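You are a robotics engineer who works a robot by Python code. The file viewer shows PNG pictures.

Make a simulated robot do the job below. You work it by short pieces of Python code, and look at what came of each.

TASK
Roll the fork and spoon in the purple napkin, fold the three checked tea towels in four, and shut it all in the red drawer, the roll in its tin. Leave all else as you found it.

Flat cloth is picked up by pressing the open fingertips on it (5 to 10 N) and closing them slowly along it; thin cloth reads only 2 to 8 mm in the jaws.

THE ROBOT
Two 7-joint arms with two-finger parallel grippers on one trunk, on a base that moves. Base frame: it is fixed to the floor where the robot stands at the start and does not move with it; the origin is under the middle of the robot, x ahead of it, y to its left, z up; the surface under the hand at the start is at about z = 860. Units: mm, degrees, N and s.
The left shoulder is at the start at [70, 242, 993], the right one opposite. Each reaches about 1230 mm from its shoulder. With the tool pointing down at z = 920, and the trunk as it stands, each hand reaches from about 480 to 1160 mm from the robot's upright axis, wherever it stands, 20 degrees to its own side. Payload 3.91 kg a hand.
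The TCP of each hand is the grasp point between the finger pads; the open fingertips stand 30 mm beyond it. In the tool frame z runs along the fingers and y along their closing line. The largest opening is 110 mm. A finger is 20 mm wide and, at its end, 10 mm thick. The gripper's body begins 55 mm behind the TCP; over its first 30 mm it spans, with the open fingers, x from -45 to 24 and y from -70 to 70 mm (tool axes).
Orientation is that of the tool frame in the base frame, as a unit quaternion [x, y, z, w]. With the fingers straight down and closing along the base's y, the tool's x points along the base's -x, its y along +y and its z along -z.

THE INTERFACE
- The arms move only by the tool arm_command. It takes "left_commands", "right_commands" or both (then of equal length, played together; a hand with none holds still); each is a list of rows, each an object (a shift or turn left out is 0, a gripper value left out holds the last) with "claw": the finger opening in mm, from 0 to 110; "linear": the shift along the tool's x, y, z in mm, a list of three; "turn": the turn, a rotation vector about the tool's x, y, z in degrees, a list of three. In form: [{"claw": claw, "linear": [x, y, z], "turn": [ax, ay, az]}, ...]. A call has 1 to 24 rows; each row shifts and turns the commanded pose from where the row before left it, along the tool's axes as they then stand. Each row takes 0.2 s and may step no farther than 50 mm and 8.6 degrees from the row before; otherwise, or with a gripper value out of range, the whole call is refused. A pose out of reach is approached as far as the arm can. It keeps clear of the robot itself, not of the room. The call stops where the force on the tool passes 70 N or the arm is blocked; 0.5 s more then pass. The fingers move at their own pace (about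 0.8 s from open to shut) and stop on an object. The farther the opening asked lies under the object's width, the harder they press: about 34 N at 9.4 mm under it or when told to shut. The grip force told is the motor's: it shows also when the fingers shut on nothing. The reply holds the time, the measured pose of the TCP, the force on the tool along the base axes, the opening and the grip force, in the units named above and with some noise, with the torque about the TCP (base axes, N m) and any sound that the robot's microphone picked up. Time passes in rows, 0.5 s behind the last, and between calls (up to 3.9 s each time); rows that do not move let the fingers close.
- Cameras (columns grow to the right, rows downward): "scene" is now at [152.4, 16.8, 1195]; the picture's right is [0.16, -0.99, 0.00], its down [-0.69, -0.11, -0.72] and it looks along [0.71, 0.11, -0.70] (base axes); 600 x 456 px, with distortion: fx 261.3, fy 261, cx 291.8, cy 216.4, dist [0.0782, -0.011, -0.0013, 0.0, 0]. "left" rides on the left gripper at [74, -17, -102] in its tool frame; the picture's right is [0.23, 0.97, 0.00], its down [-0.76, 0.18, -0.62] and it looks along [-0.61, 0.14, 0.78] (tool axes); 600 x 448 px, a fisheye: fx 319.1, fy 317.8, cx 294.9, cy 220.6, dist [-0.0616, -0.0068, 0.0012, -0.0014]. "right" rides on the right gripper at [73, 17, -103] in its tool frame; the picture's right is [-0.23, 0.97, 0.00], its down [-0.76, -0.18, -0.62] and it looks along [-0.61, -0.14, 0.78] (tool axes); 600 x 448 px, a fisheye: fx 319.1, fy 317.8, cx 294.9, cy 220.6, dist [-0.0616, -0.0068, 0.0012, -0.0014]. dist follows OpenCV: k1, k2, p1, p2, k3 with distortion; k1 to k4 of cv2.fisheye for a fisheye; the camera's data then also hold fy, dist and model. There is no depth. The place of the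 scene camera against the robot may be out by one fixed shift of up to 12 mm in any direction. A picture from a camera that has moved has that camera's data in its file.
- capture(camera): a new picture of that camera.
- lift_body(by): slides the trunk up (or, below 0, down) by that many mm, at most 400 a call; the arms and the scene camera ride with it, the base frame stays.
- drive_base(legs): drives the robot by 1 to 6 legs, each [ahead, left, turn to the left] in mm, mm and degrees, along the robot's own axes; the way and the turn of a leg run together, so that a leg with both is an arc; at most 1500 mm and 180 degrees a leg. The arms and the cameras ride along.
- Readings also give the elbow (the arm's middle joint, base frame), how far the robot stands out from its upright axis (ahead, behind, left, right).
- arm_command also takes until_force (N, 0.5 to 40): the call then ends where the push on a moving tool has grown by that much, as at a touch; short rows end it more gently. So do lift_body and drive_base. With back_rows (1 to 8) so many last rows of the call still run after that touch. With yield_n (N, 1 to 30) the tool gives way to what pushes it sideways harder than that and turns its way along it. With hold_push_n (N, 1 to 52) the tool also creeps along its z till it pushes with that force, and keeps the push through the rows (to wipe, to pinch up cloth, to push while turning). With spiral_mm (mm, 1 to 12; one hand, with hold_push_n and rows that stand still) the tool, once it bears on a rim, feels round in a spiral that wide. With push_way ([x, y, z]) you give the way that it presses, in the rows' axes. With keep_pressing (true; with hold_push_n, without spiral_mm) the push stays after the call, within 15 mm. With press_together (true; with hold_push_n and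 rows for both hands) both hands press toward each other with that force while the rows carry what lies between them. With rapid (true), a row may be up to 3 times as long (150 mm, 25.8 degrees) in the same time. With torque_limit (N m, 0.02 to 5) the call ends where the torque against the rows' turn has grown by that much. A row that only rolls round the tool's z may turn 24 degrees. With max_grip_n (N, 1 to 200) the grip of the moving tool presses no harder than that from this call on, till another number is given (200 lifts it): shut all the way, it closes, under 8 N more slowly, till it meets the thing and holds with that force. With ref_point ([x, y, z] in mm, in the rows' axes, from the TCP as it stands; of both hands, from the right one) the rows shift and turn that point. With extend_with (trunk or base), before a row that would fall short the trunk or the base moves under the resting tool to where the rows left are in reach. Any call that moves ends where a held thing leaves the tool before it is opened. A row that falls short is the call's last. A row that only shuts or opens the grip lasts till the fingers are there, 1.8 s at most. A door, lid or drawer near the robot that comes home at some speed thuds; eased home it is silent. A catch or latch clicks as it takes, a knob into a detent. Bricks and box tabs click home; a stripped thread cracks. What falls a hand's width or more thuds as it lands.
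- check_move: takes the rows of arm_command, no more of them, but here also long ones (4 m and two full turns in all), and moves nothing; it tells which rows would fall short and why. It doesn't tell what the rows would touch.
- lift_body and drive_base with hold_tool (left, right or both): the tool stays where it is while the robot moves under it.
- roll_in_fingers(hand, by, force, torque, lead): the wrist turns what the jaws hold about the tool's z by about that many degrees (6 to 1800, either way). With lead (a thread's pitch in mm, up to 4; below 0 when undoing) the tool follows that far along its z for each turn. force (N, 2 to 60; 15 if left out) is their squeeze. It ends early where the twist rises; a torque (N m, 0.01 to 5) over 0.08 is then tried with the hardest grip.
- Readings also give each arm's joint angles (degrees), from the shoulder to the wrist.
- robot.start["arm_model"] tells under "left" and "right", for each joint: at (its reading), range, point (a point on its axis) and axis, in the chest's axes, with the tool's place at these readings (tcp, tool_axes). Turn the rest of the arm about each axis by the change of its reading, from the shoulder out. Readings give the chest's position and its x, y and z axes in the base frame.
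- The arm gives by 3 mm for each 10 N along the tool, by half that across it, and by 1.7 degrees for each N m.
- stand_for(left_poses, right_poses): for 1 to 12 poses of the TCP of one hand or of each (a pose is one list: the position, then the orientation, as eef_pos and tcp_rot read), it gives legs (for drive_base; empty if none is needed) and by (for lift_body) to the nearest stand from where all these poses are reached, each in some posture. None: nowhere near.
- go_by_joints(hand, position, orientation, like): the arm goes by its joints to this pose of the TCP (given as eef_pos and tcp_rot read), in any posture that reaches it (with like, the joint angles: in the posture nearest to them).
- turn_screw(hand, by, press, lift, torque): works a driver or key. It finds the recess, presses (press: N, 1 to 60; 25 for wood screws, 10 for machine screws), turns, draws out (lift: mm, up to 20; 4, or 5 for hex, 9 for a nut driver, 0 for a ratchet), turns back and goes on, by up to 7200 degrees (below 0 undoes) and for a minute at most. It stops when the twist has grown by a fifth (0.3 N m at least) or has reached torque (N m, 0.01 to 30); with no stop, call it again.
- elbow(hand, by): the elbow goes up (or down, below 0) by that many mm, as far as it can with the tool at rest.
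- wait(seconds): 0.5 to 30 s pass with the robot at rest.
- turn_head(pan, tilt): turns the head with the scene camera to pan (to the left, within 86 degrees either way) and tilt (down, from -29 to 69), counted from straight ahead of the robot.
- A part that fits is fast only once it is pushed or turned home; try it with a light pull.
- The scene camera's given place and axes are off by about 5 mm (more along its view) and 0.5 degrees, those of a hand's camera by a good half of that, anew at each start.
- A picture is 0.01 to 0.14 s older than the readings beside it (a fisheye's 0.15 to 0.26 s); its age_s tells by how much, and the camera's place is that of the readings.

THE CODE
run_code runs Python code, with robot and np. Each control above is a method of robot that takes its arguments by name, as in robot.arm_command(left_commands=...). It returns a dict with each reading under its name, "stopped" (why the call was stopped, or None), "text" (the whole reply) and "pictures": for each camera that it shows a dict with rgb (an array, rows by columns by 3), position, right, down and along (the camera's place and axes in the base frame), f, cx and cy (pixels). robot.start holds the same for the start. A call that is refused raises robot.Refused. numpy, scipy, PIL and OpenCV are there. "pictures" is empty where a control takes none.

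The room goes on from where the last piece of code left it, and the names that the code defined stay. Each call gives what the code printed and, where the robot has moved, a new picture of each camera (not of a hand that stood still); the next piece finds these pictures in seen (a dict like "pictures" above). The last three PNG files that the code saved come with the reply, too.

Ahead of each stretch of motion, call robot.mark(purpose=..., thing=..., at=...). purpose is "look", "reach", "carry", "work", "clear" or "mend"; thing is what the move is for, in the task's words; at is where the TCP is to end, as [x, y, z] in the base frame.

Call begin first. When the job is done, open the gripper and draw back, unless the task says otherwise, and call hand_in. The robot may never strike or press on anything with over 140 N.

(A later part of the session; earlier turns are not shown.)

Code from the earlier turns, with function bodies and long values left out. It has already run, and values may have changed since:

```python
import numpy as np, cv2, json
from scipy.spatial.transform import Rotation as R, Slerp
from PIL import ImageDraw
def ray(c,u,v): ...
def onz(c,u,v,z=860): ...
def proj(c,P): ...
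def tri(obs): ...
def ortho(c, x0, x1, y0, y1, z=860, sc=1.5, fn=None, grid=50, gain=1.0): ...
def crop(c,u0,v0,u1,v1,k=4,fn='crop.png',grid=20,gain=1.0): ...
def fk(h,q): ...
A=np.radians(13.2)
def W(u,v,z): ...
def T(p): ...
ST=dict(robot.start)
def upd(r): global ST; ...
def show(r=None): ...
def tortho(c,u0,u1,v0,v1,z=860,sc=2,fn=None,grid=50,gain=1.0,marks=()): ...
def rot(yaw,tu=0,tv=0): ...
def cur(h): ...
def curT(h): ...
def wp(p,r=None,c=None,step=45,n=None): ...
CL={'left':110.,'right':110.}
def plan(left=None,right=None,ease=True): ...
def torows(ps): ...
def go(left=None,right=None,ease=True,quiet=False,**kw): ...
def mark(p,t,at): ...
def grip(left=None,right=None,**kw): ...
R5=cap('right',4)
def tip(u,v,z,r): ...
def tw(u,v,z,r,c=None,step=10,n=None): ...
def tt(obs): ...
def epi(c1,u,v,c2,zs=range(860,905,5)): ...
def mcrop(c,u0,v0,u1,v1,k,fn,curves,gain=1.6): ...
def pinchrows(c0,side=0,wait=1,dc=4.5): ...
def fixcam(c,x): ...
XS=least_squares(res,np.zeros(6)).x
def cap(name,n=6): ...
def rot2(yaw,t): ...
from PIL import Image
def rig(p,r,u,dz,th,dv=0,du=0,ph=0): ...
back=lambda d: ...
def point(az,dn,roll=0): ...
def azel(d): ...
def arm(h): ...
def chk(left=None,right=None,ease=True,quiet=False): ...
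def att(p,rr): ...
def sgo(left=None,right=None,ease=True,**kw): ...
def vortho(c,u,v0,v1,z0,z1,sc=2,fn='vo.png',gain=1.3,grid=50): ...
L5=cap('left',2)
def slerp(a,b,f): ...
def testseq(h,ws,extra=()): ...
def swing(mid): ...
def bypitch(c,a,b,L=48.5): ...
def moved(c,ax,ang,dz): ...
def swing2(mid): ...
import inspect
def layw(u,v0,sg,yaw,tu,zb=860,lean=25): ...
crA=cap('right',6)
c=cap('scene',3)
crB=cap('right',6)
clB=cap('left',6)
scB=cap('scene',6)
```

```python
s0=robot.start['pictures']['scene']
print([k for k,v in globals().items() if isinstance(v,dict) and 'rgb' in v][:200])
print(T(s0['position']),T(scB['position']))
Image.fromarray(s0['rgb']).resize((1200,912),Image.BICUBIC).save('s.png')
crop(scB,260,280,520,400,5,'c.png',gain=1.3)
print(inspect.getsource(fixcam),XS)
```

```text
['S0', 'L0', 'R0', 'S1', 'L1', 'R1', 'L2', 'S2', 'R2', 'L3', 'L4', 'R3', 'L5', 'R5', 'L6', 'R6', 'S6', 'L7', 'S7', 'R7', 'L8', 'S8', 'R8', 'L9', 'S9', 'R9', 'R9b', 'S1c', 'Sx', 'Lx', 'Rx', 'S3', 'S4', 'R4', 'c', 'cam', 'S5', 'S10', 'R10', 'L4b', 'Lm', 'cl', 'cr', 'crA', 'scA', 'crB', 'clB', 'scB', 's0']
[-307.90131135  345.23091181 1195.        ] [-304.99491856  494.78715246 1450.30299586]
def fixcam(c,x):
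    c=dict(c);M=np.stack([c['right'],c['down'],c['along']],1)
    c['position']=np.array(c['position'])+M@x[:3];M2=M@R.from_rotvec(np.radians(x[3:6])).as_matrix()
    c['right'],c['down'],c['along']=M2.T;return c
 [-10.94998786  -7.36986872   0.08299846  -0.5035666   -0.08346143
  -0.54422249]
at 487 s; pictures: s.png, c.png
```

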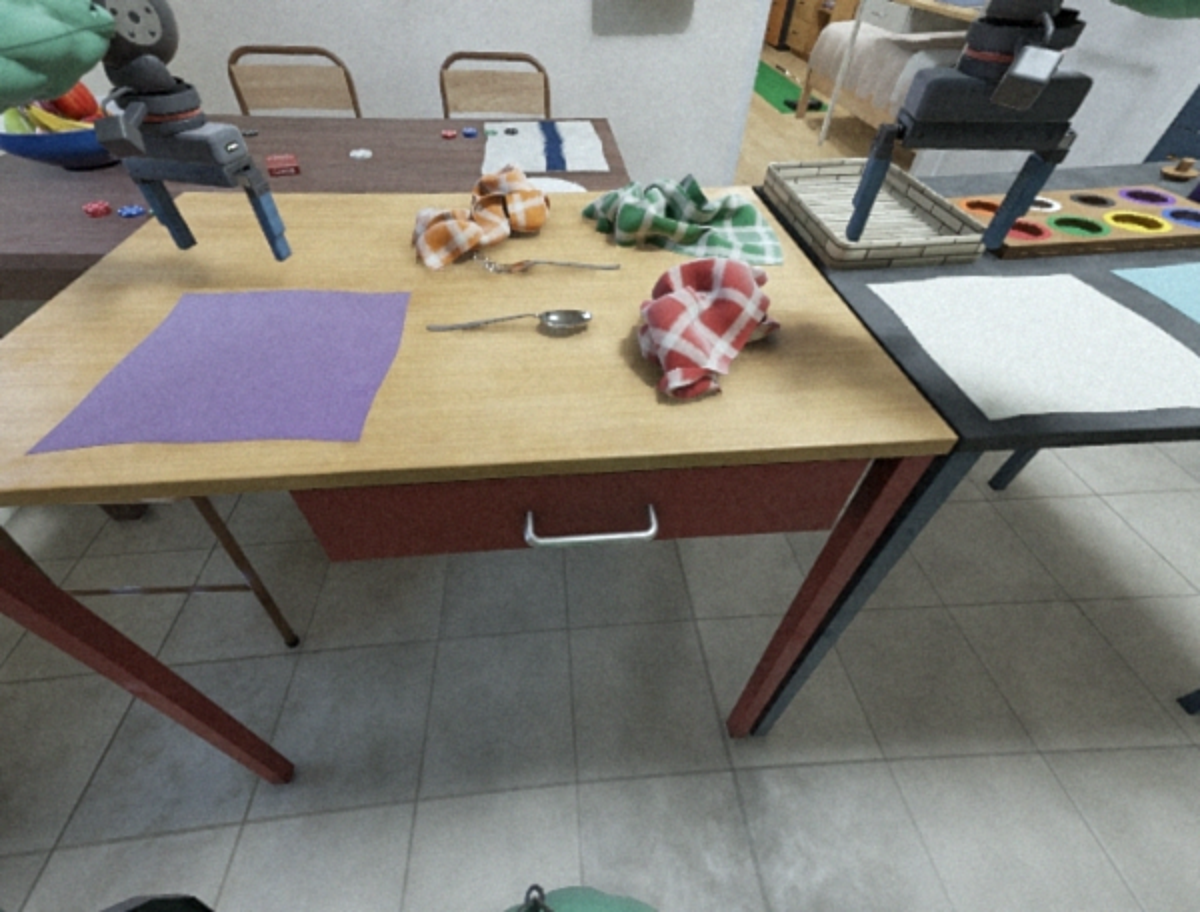

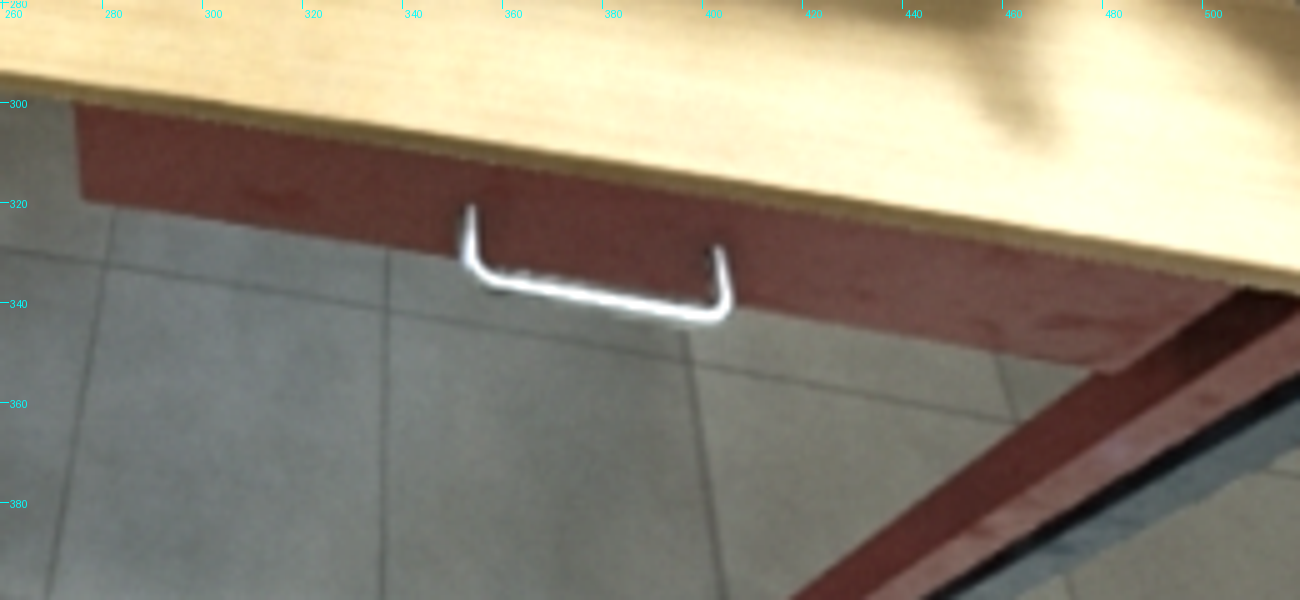

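```python
s0f=fixcam(s0,XS)
crop(s0f,130,215,470,300,4,'a.png',gain=1.4)
for nm,a,b in [('postL',(264.5,256),(353.5,320.5)),('postR',(324.5,252.5),(403,328.5)),('barL',(266,269.5),(355,333.5)),('barR',(326,266),(404,341.5)),('botL',(165.5,280.5),(276,319.3)),('botR',(415,264.5),(482.5,354.5)),('table corner FR',(478,220),(553,342.5))]:
    print(nm,tt([(s0f,*a),(scB,*b)]))
for k in ['S0','S1','S2','S3','S4','S5','S6','S7','S8','S9','S10','Sx','S1c']: print(k,T(globals()[k]['position']).round())
```

```text
postL (array([ 13.8, 387.3, 779.4]), array([0.7, 0.7]))
postR (array([ 15. , 267.3, 780.3]), array([0.3, 0.3]))
barL (array([-18.4, 384.1, 780.1]), array([0.7, 0.7]))
barR (array([-15.3, 268.8, 777.8]), array([0.2, 0.2]))
botL (array([  9. , 592.5, 720.5]), array([1.2, 1.2]))
botR (array([  9.1,  72. , 733.1]), array([0.6, 0.6]))
table corner FR (array([ -2.2,  17.3, 876. ]), array([1., 1.]))
S0 [-308.  345. 1195.]
S1 [-311.  496. 1446.]
S2 [-303.  509. 1446.]
S3 [-303.  506. 1447.]
S4 [-305.  503. 1451.]
S5 [-308.  502. 1451.]
S6 [-307.  501. 1452.]
S7 [-303.  508. 1447.]
S8 [-302.  506. 1451.]
S9 [-304.  502. 1451.]
S10 [-306.  502. 1451.]
Sx [-304.  502. 1450.]
S1c [-308.  508. 1451.]
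at 487 s; pictures: a.png
```

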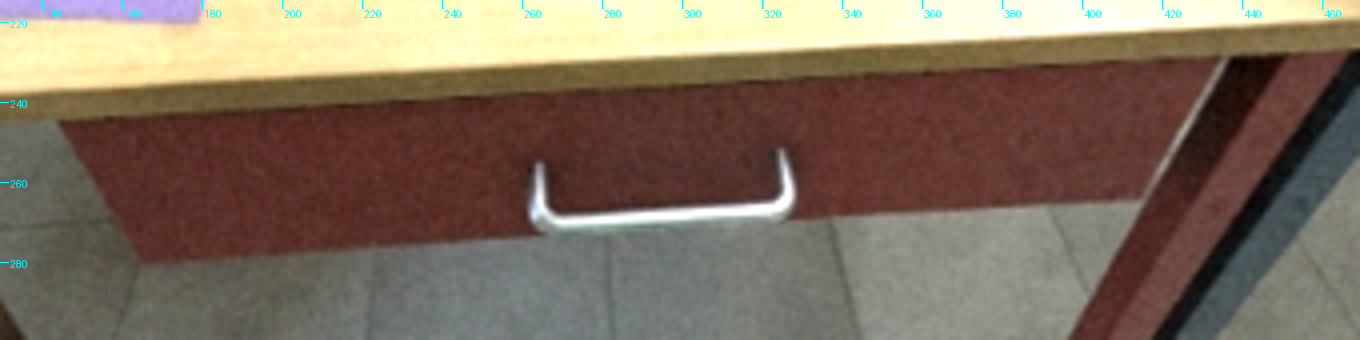

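```python
names=[k for k,v in globals().items() if isinstance(v,dict) and 'rgb' in v and v['rgb'].shape[0]==448]
good=[]
for k in names:
    c_=globals()[k];P=W(-430,480,780)
    d=P-np.array(c_['position']);d/=np.linalg.norm(d)
    if d@np.array(c_['along'])>0.45:
        p=proj(c_,P[None])[0];print(k,T(c_['position']).round(),p.round());good.append((k,p))
ims=[]
for k,p in good[:6]:
    im=Image.fromarray(globals()[k]['rgb']);d=ImageDraw.Draw(im);d.ellipse([p[0]-5,p[1]-5,p[0]+5,p[1]+5],outline=(255,0,255));d.text((5,5),k,fill=(255,255,0));ims.append(np.array(im))
while len(ims)%2: ims.append(ims[-1]*0)
Image.fromarray(np.vstack([np.hstack(ims[i:i+2]) for i in range(0,len(ims),2)])).save('h.png')
print(ST['text'] if 'text' in ST else list(ST))
```

```text
R3 [ 468.  604. 1132.] [-14. 232.]
L5 [ 166.  853. 1365.] [ -7. 138.]
R5 [  91.  653. 1006.] [ 20. 270.]
R6 [ 233.  237. 1013.] [ 36. 337.]
R8 [ 447.  551. 1057.] [-25. 253.]
R9 [ 400.  379. 1087.] [322. 337.]
R9b [ 224.  721. 1008.] [ 26. 305.]
Rx [438.  85. 994.] [ 56. 361.]
cam [ 117.  237. 1312.] [ 91. 454.]
cr [ 400.  379. 1087.] [322. 337.]
crA [ 379.  371. 1208.] [316. 295.]
crB [380. 109. 978.] [267. 331.]
time: 486.6
left_eef_pos: [668.9, -53.0, 906.2]
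left_tcp_rot: [-0.095, 0.968, 0.223, 0.059]
left_force: [2.8, 0.9, -0.3]
left_wrist_torque: [0.0, -0.04, -0.04]
left_width: 4.6
left_gripper_force: 7.0
left_joint angles: [85.3, -11.5, -102.5, 80.8, 77.9, -102.7, 91.2]
left_elbow: [521.0, 340.0, 1192.0]
right_eef_pos: [776.1, -26.4, 905.7]
right_tcp_rot: [0.964, 0.131, -0.111, -0.204]
right_force: [-2.4, -0.6, 0.8]
right_wrist_torque: [-0.03, 0.02, 0.03]
right_width: 3.4
right_gripper_force: 7.4
right_joint angles: [82.0, 57.8, -96.1, 98.0, -69.8, 70.9, 31.5]
right_elbow: [500.0, -466.0, 1195.0]
left joints allow a turn about the tool's z of: [260.0, -80.0]
right joints allow a turn about the tool's z of: [160.0, -200.0]
trunk travel left (down, up): [-689.0, 251.0]
robot x, y, heading: [-24.5, 109.7, 13.4]
stands out: [870.0, 270.0, 320.0, 770.0]
chest position: [-17.0, 104.4, 1242.4]
chest axes: [[0.9735, 0.2283, -0.0101], [-0.2283, 0.9736, 0.0058], [0.0112, -0.0034, 0.9999]]
head pan, tilt: [9.1, 43.7]
at 487 s; pictures: h.png
```

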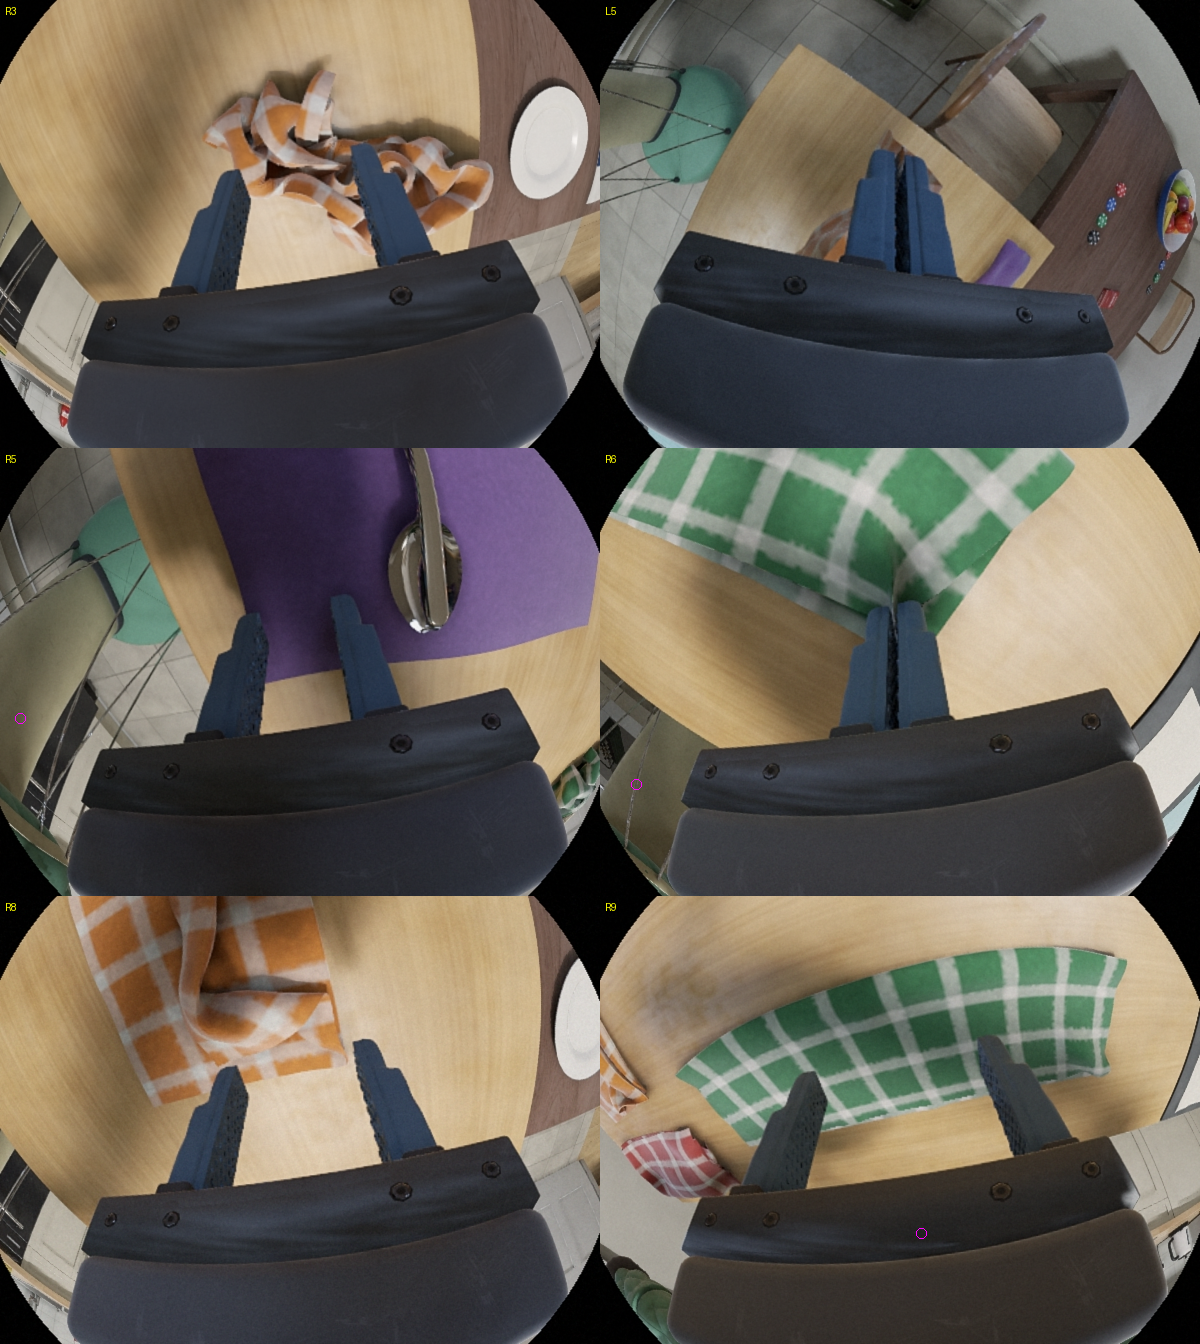

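```python
ax=T([-24.5,109.7,0]);print(ax,curT('left'),curT('right'))
def near(c,px,py):
    o=T(c['position']);p=T(onz(c,px,py,o[2]-100));d=p-o
    s=((ax-o)[:2]@d[:2])/(d[:2]@d[:2]);q=o+s*d
    return q.round(),round(float(np.linalg.norm((q-ax)[:2])))
for px in [(50,149),(10,185),(75,267),(50,320),(105,205)]: print('R5',px,near(R5,*px))
for px in [(20,68),(20,150),(55,140)]: print('L5',px,near(L5,*px))
for px in [(347,205),(358,265),(360,205),(367,265),(376,265)]: print('crA',px,near(crA,*px))
crop(R5,0,30,220,420,3,'a.png',gain=1.5);crop(L5,0,30,200,230,4,'b.png',gain=1.5)
```

```text
[-458.91362344  476.07166081    0.        ] [179.01330125 159.33187997 906.2       ] [289.45509278 160.74986552 905.7       ]
R5 (50, 149) (array([-471.,  592.,  517.]), 117)
R5 (10, 185) (array([-471.,  598.,  669.]), 123)
R5 (75, 267) (array([-411.,  386.,  679.]), 102)
R5 (50, 320) (array([-410.,  385.,  811.]), 104)
R5 (105, 205) (array([-422.,  400.,  489.]), 85)
L5 (20, 68) (array([-511.,  654.,  715.]), 186)
L5 (20, 150) (array([-423.,  426.,  617.]), 61)
L5 (55, 140) (array([-431.,  436.,  393.]), 49)
crA (347, 205) (array([-454.,  342.,  430.]), 134)
crA (358, 265) (array([-455.,  345.,  686.]), 131)
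crA (360, 205) (array([-443.,  298.,  452.]), 179)
crA (367, 265) (array([-449.,  318.,  696.]), 158)
crA (376, 265) (array([-441.,  292.,  707.]), 185)
at 487 s; pictures: a.png, b.png
```

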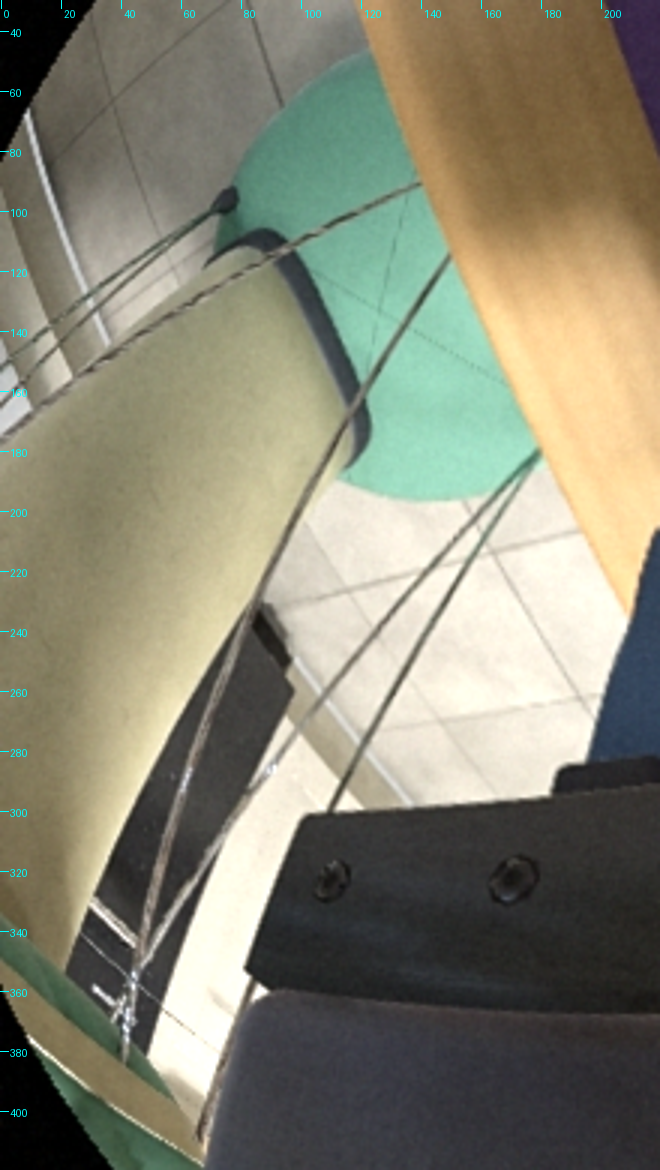

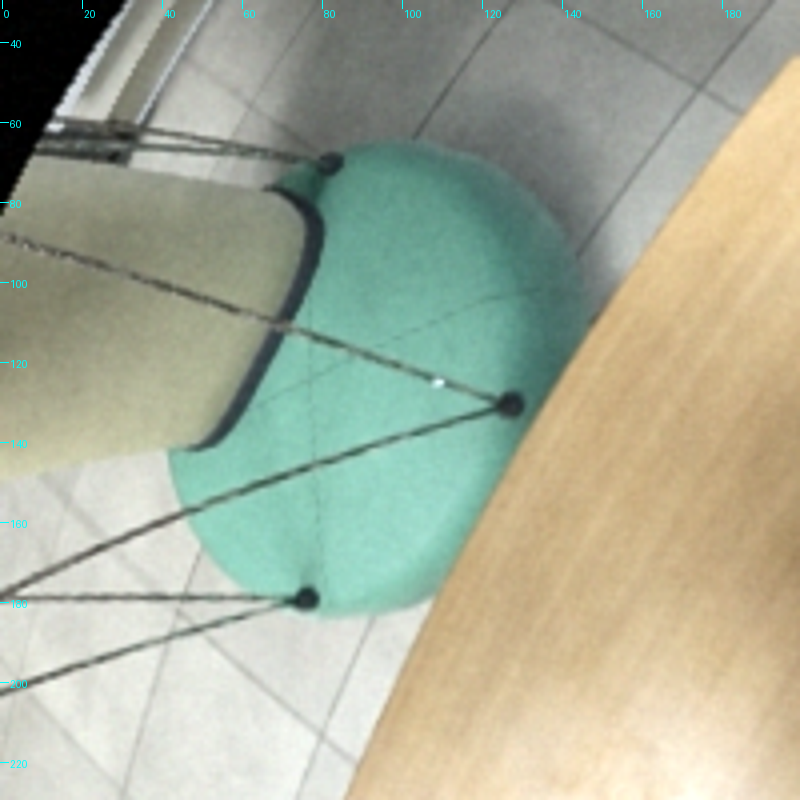

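```python
mark('clear','green checked tea towel',(180,150,1000))
rl=rot(0,-10,-25);rr=rot(-180,10,-25)
r=sgo([tw(185,170,878,rl,c=34,n=3),tw(183,150,915,rl,c=36,step=18),tw(170,190,990,rot(0,-10,-10),c=40,step=30)],
      [tw(284,172,878,rr,c=34,n=3),tw(286,152,915,rr,c=36,step=18),tw(295,170,990,rot(-180,10,-10),c=40,step=30)])
c=cap('scene',4);crop(c,330,170,490,290,6,'c.png',gain=1.2)
```

```text
left T [ 164.7  184.8 1019.5] w 39.5 g 0.0 F [0.1, 0.1, -0.7] q [89, -3, -93, 94, 80, -98, 95]
right T [ 300.2  165.2 1019.7] w 39.5 g 0.1 F [0.1, 0.2, 0.6] q [92, 55, -96, 101, -76, 85, 43]
at 490 s; pictures: scene, right, left, c.png
```

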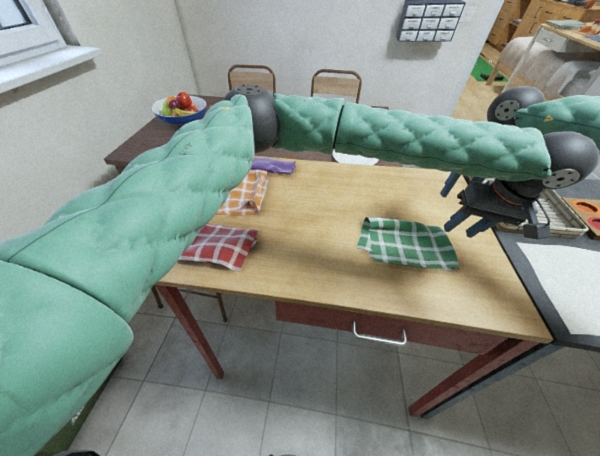

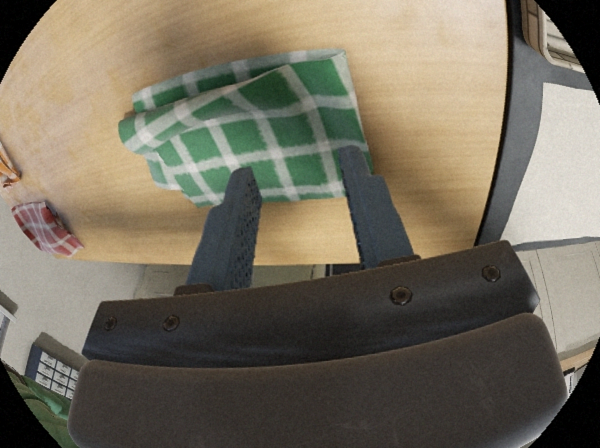

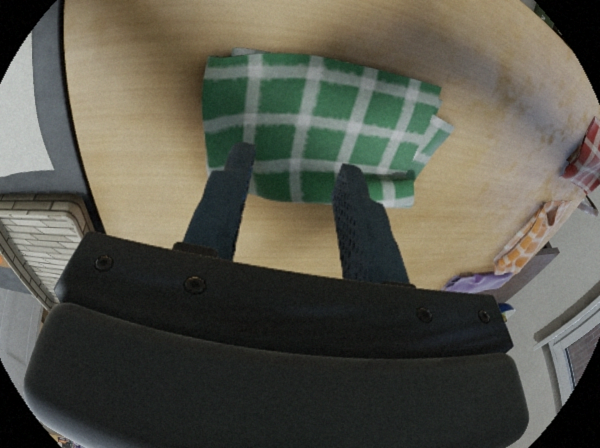

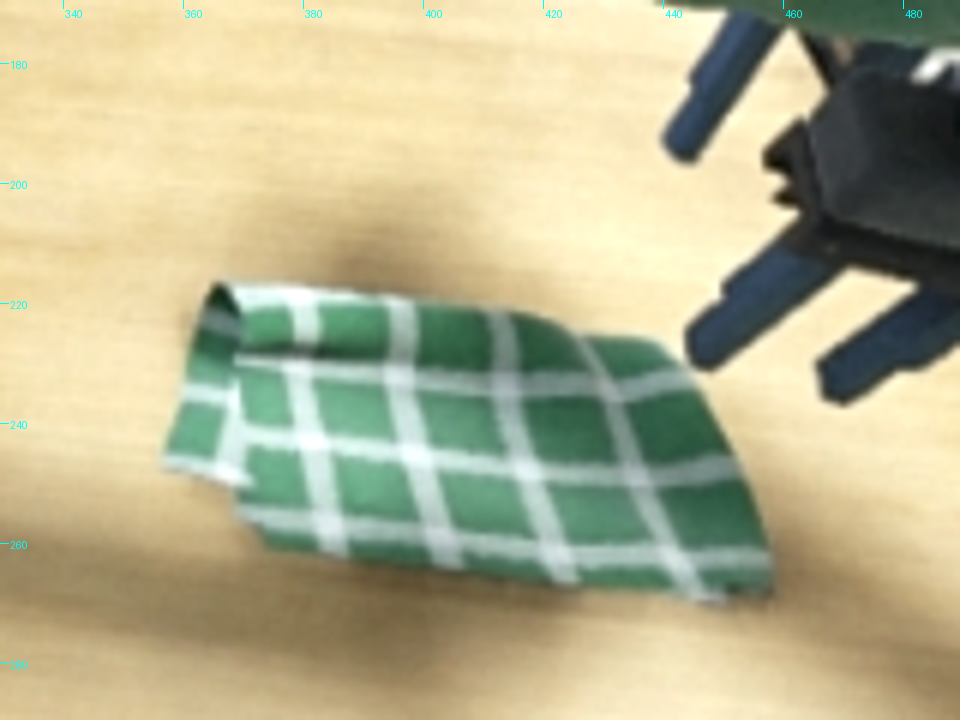

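```python
crC=cap('right',6);clC=cap('left',6);scC=cap('scene',6)
crop(crC,100,30,400,230,4,'a.png',gain=1.3);crop(clC,180,30,480,230,4,'b.png',gain=1.4)
tortho(clC,110,360,90,430,z=866,sc=3,fn='o.png',gain=1.3)
print(tt([(scC,366,217),(crC,120,135),(clC,414,200)]))
```

```text
(array([285.8, 369.8, 888.5]), array([3.2, 1.7, 4. ]))
at 490 s; pictures: a.png, b.png, o.png
```

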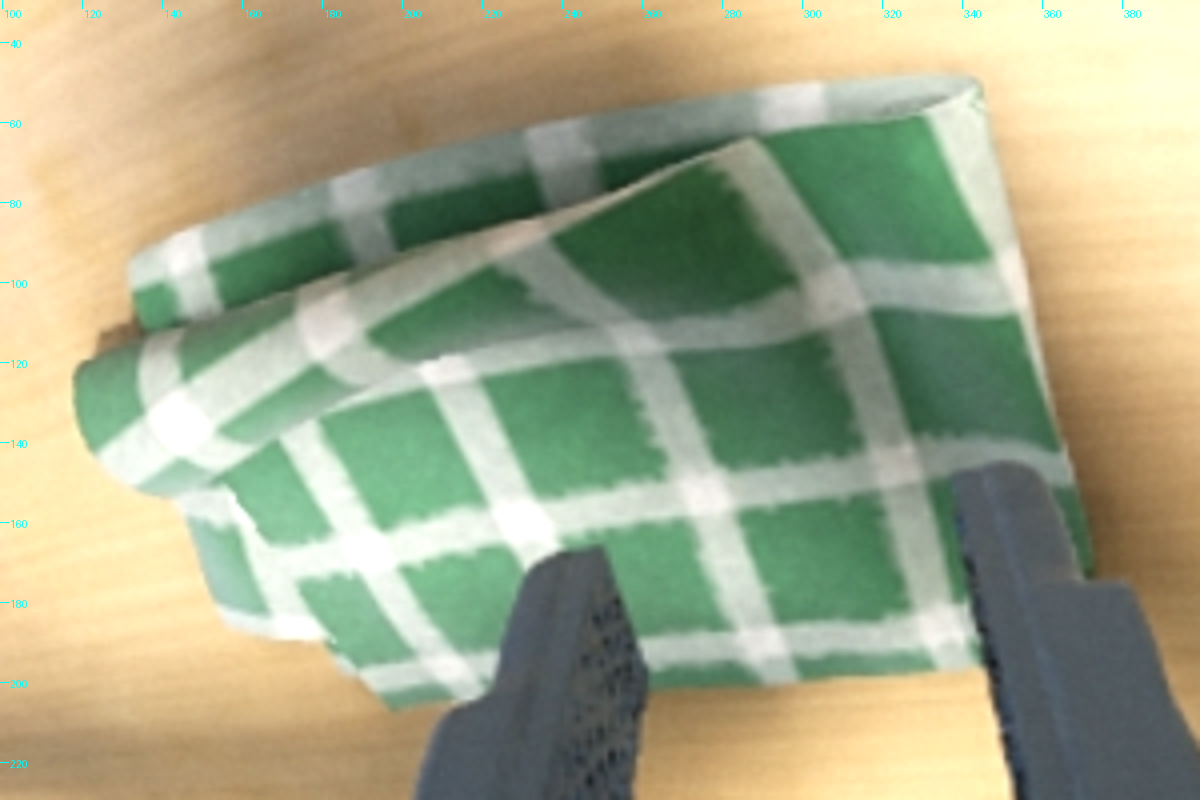

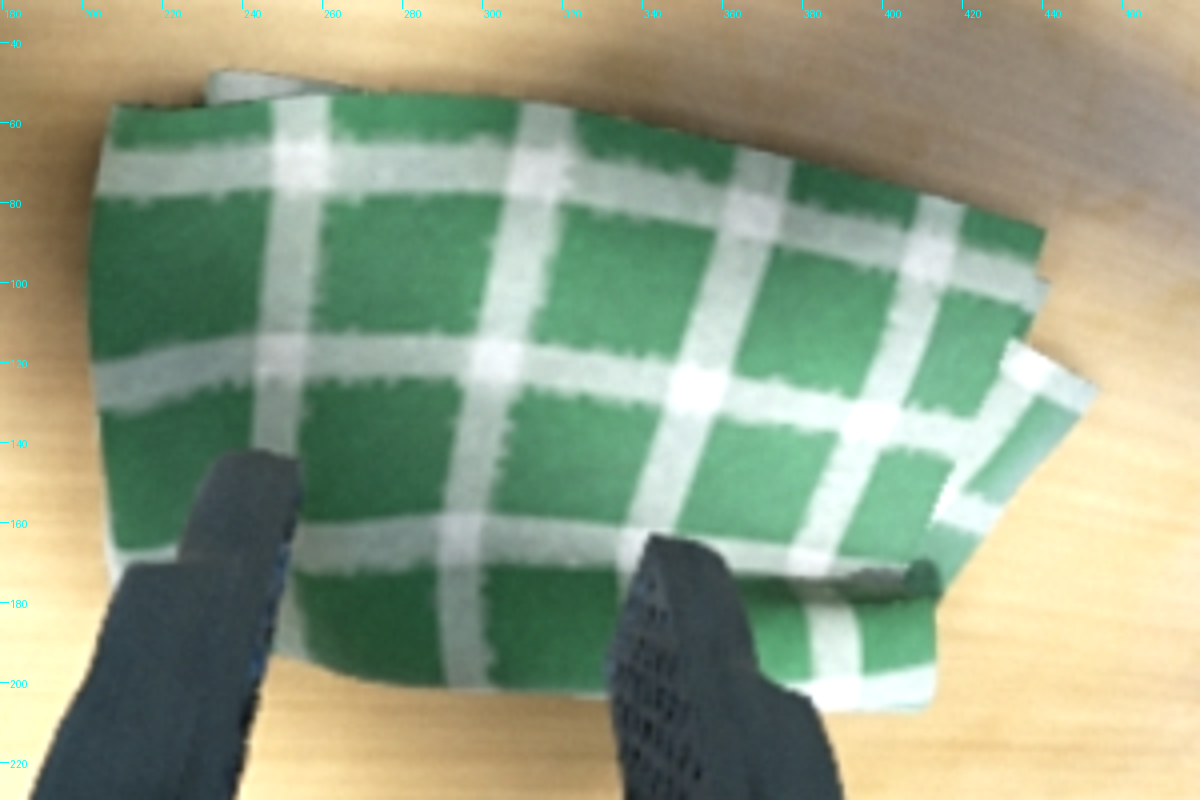

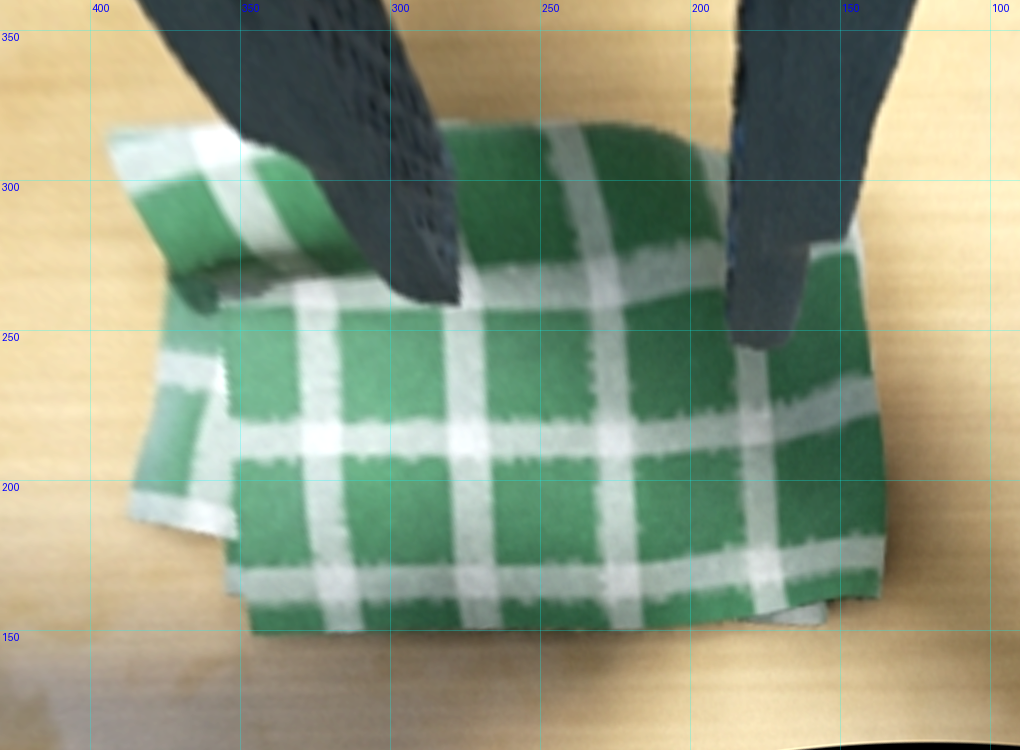

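```python
mark('reach','napkin roll',(538,758,990))
r=sgo([wp((230,380,1040),rot(-20,-5,0),c=60,step=45),wp((535,758,985),rot(-90),c=84,step=45)])
LR=cap('left',6);SR=cap('scene',6)
tortho(LR,440,640,590,930,z=872,sc=3.2,fn='o.png',gain=1.4)
crop(SR,215,140,315,190,10,'c.png',gain=1.3)
```

```text
left T [533.9 759.6 981.9] w 83.6 g 0.0 F [0.4, 0.2, -0.9] q [86, 34, -90, 64, 88, -86, -59]
right T [ 300.   165.6 1019.9] w 39.5 g 0.0 F [0.1, 0.4, 0.4] q [93, 56, -98, 101, -76, 84, 43]
at 494 s; pictures: scene, left, o.png, c.png
```

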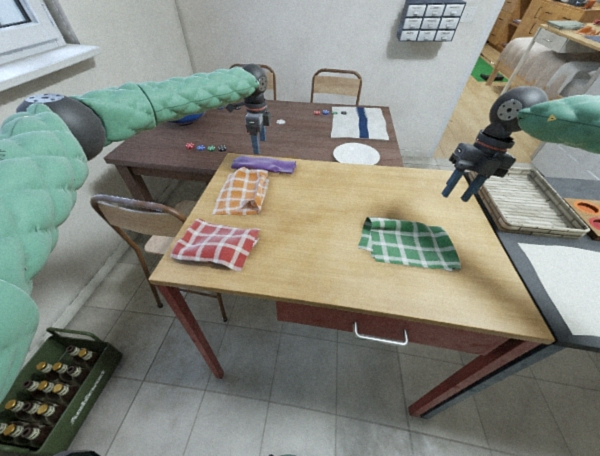

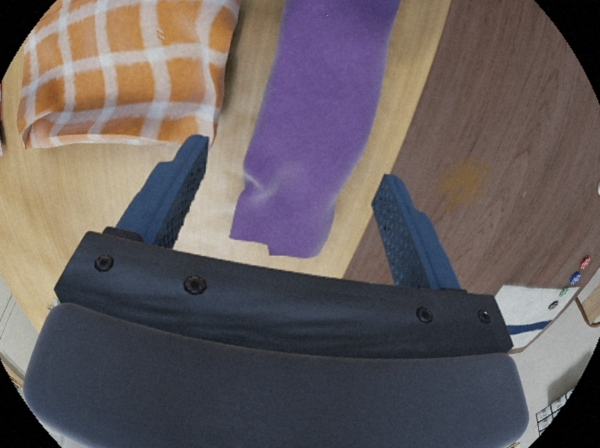

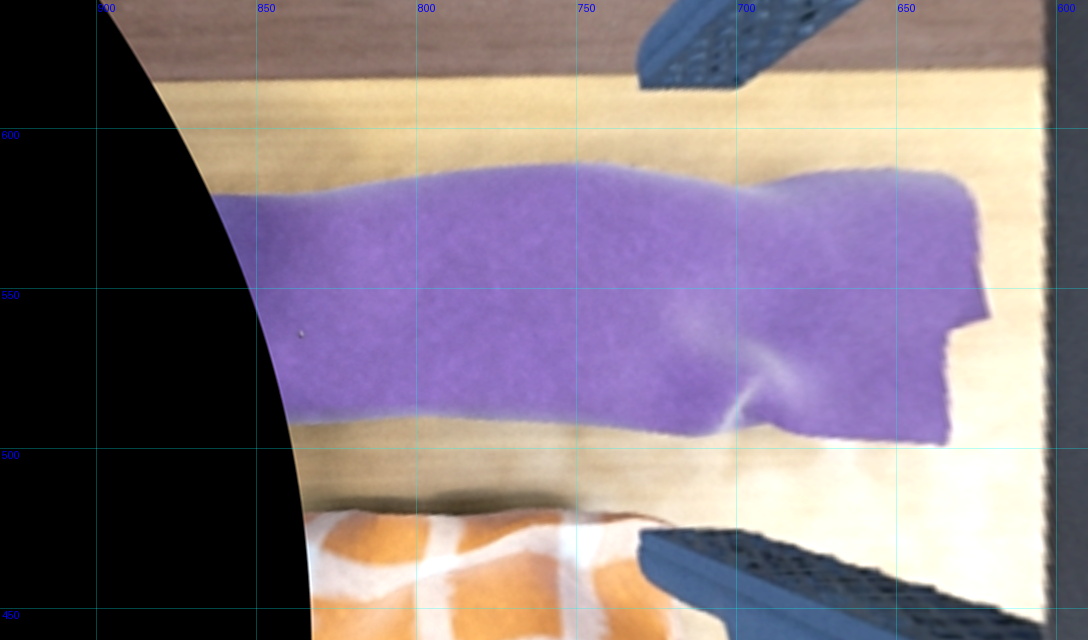

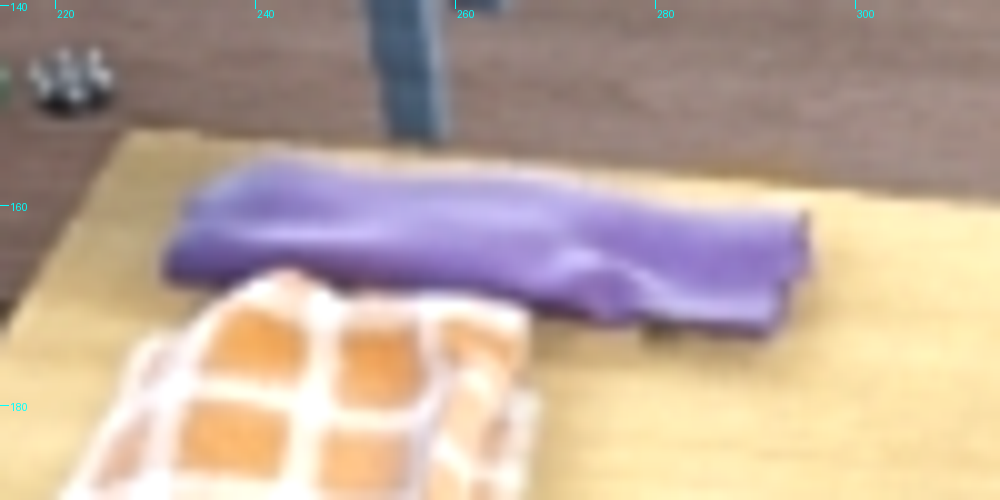

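```python
mark('reach','napkin roll',(548,757,891))
r=sgo([wp((548,757,925),rot(-90),c=94,step=25),wp((548,757,891.5),rot(-90),c=94,step=10)])
if not r['stopped']:
    rows=[dict(claw=float(c_)) for c_ in np.arange(86,13,-8)]+[dict(claw=0.)]*3
    r=upd(robot.arm_command(left_commands=rows,max_grip_n=18));show(r);CL['left']=0.
SR=cap('scene',6);crop(SR,215,130,315,190,10,'c.png',gain=1.3)
```

```text
left T [548.9 756.3 891. ] w 93.7 g 0.1 F [0.1, 0.4, -0.9] q [81, 30, -91, 58, 86, -81, -62]
right T [ 300.3  165.6 1019.7] w 39.5 g 0.1 F [0.0, 0.4, 0.1] q [93, 56, -98, 101, -76, 84, 43]
left T [549.  756.5 892.4] w 14.1 g 17.0 F [-0.1, 0.1, 1.0] q [81, 30, -91, 58, 86, -81, -62]
right T [ 300.3  165.7 1019.7] w 39.5 g 0.1 F [-0.1, 0.5, 0.3] q [93, 56, -98, 101, -76, 84, 43]
at 503 s; pictures: scene, left, c.png
```

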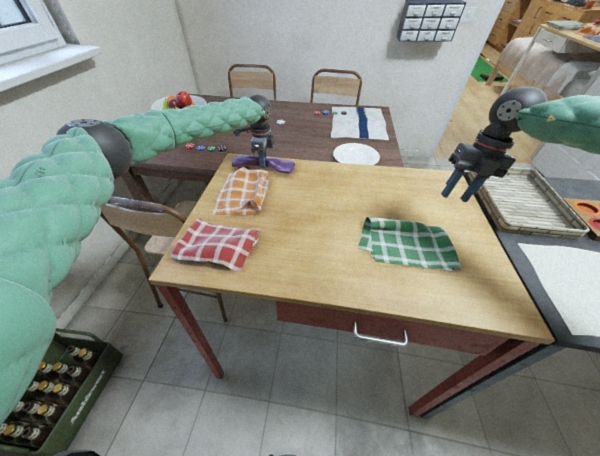

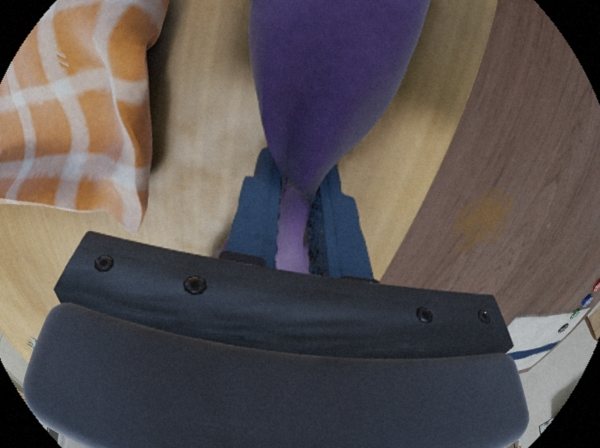

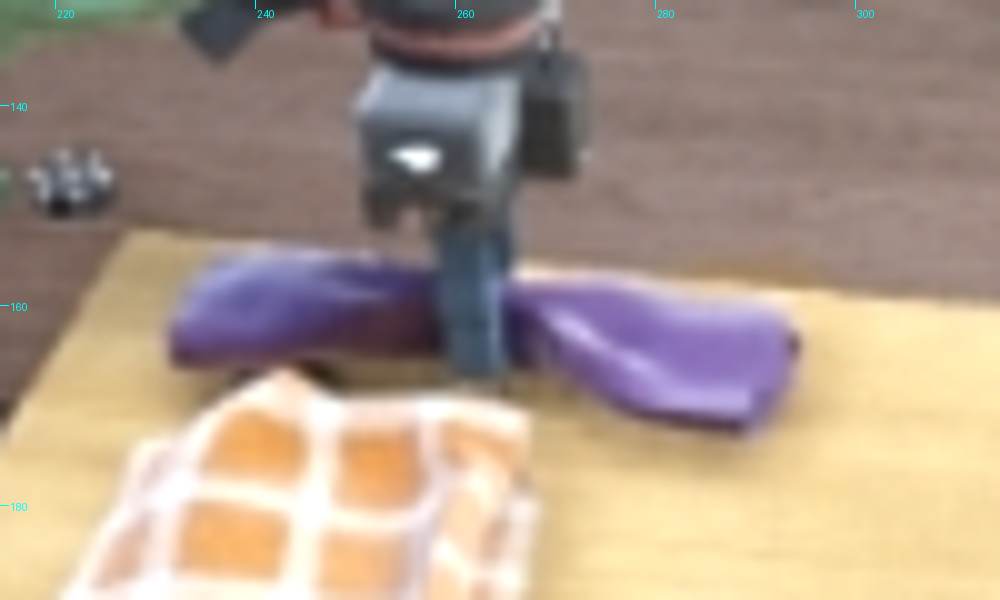

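```python
mark('carry','napkin roll',(549,757,992))
r=upd(robot.lift_body(by=100));show(r)
SR=cap('scene',6);crop(SR,205,120,325,200,9,'c.png',gain=1.3)
RR=cap('right',3);LR=cap('left',3);Image.fromarray(np.hstack([LR['rgb'],RR['rgb']])).save('h.png')
```

```text
left T [549.1 755.9 990.4] w 10.6 g 15.1 F [0.5, 0.5, -1.8] q [82, 30, -92, 58, 87, -81, -62]
right T [ 300.6  165.  1118.4] w 39.5 g 0.1 F [-0.1, -0.2, 0.4] q [93, 56, -97, 101, -76, 85, 43]
at 505 s; pictures: scene, right, left, c.png, h.png
```

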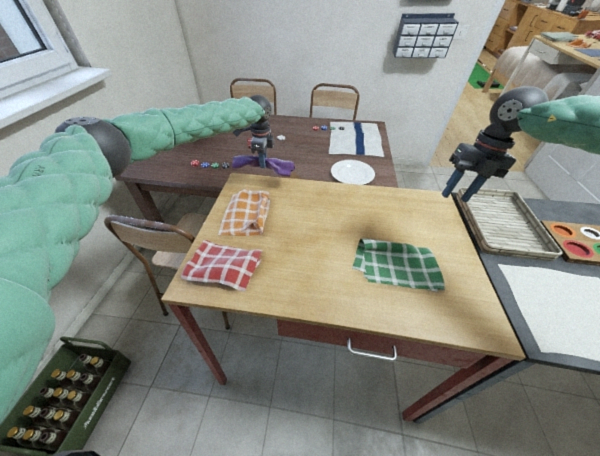

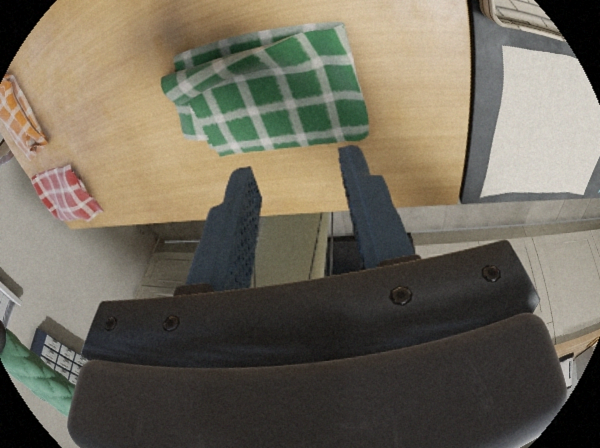

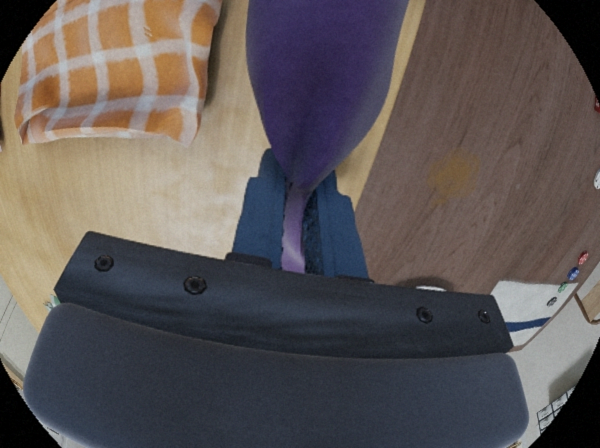

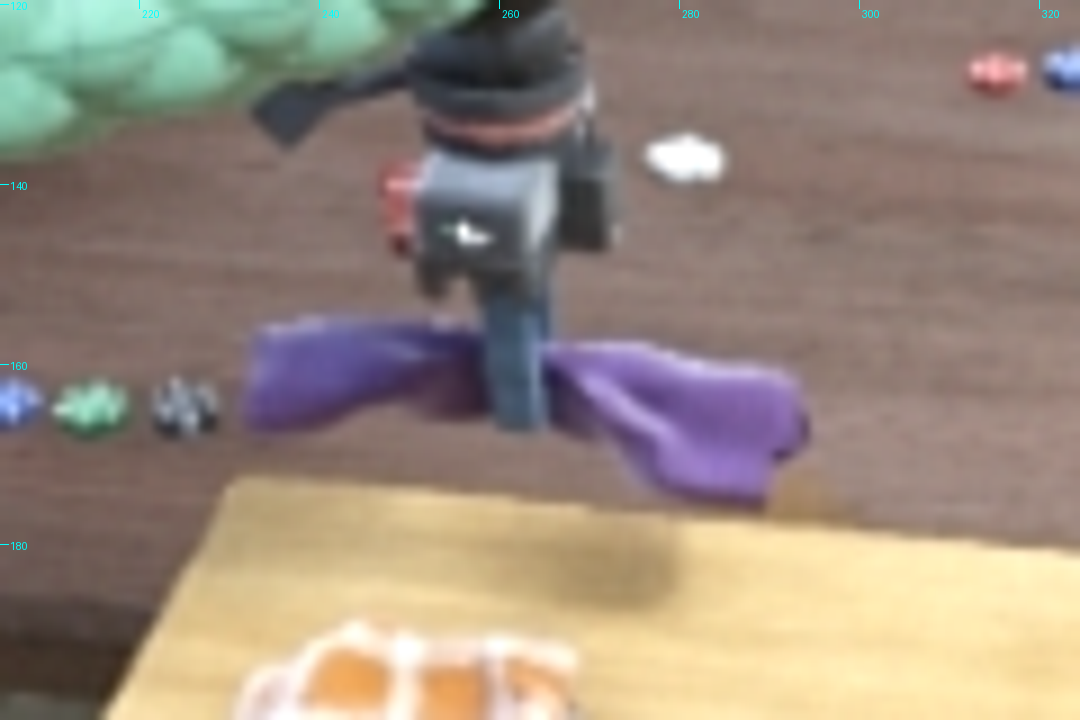

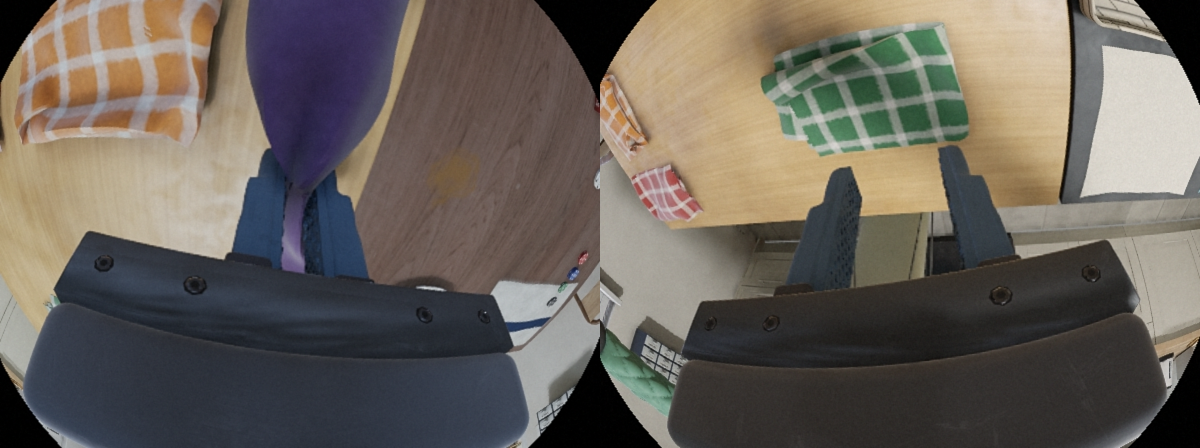

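```python
print('cabinet foot',T(onz(crA,390,223,0)).round(),T(onz(crA,500,198,0)).round(),np.degrees(A),ST['robot x, y, heading'])
# how would the handle grasps fare?  (dry run in the robot-relative frame: shift targets by +170 in u)
for az in (0,15,25):
  for roll in (90,-90):
    rH=point(0,35,roll)
    n=rH.apply([0,1,0]); n=n*np.sign(n[2])
    rH=R.from_rotvec(n*np.radians(az))*rH
    ws=[tw(170-80,327,900,rH,step=45),tw(170-60,327,805,rH,step=45),tw(170-10,327,770,rH,step=45),tw(170-340,327,770,rH,step=45)]
    print(az,roll,testseq('right',ws), T(W(0,0,0)+rH.apply([74,17,-103])).round())
```

```text
cabinet foot [-1143.    80.     0.] [-1112.  -726.     0.] 13.2 [-24.5, 109.7, 13.4]
0 90 right hand would fall short: row 6, 7, 8, 9, 10, 11, 12, 13 (row 6: joint 5 at its end (1 is at the shoulder); short by 52.0 mm and 15.0 degrees; anot [-94. -74.  45.]
0 -90 right hand would fall short: row 7, 8, 9, 10, 11, 12, 13, 14 (row 7: joint 3, 5 at its end (1 is at the shoulder); short by 42.0 mm and 14.0 degrees;  [-75.  74.  73.]
15 90 right hand would fall short: row 6, 7, 8, 9, 10, 11, 12, 13 (row 6: the arm would meet the robot's body; short by 24.0 mm and 7.0 degrees; another pos [-76. -98.  32.]
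15 -90 right hand would fall short: row 6, 7, 8, 9, 10, 11, 12, 13, 14 (row 6: joint 5 at its end (1 is at the shoulder); short by 7.0 mm and 2.0 degrees; an [-87.  45.  82.]
25 90 every row is in reach [ -61. -111.   22.]
25 -90 every row is in reach [-92.  24.  85.]
at 505 s; pictures: scene
```

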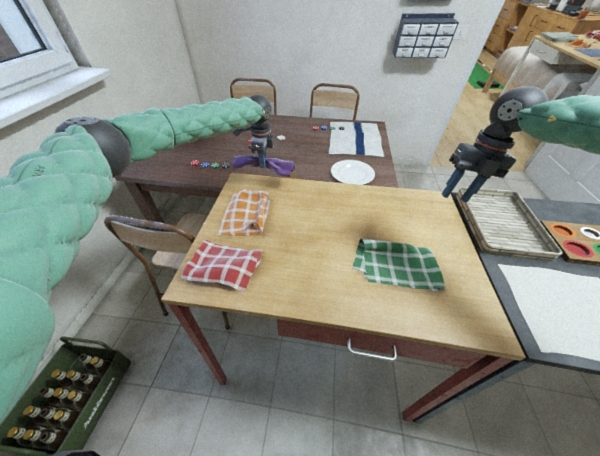

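```python
mark('reach','red drawer',(130,165,1118))
r=upd(robot.drive_base(legs=[[-170,0,0]]));show(r);print(ST['robot x, y, heading'],ST['stands out'])
SD=cap('scene',6);crop(SD,260,230,470,330,6,'c.png',gain=1.3)
def rHf(dn,az,roll):
    rH=point(0,dn,roll);n=rH.apply([0,1,0]); n=n*np.sign(n[2])
    return R.from_rotvec(n*np.radians(az))*rH
print(cur('right'))
for roll in (90,-90): print(roll,np.degrees((rHf(35,25,roll)*R.from_quat(ST['right_tcp_rot']).inv()).magnitude()))
```

```text
left T [381.4 756.8 991.8] w 10.6 g 15.5 F [0.4, 0.2, -1.9] q [82, 30, -92, 58, 87, -81, -62]
right T [ 133.4  166.  1119.9] w 39.5 g 0.1 F [0.2, -0.2, 0.7] q [93, 56, -97, 101, -76, 85, 43]
[-192.7, 67.4, 13.2] [1070.0, 270.0, 560.0, 760.0]
(array([ 623. ,  -56.9, 1119.9]), Rotation.from_matrix(array([[ 0.95328073,  0.22628469, -0.20012766],
                            [ 0.25463481, -0.95835326,  0.12930639],
                            [-0.16253294, -0.17422476, -0.97119966]])))
90 91.43368200218434
-90 121.35418515352681
at 511 s; pictures: scene, right, left, c.png
```

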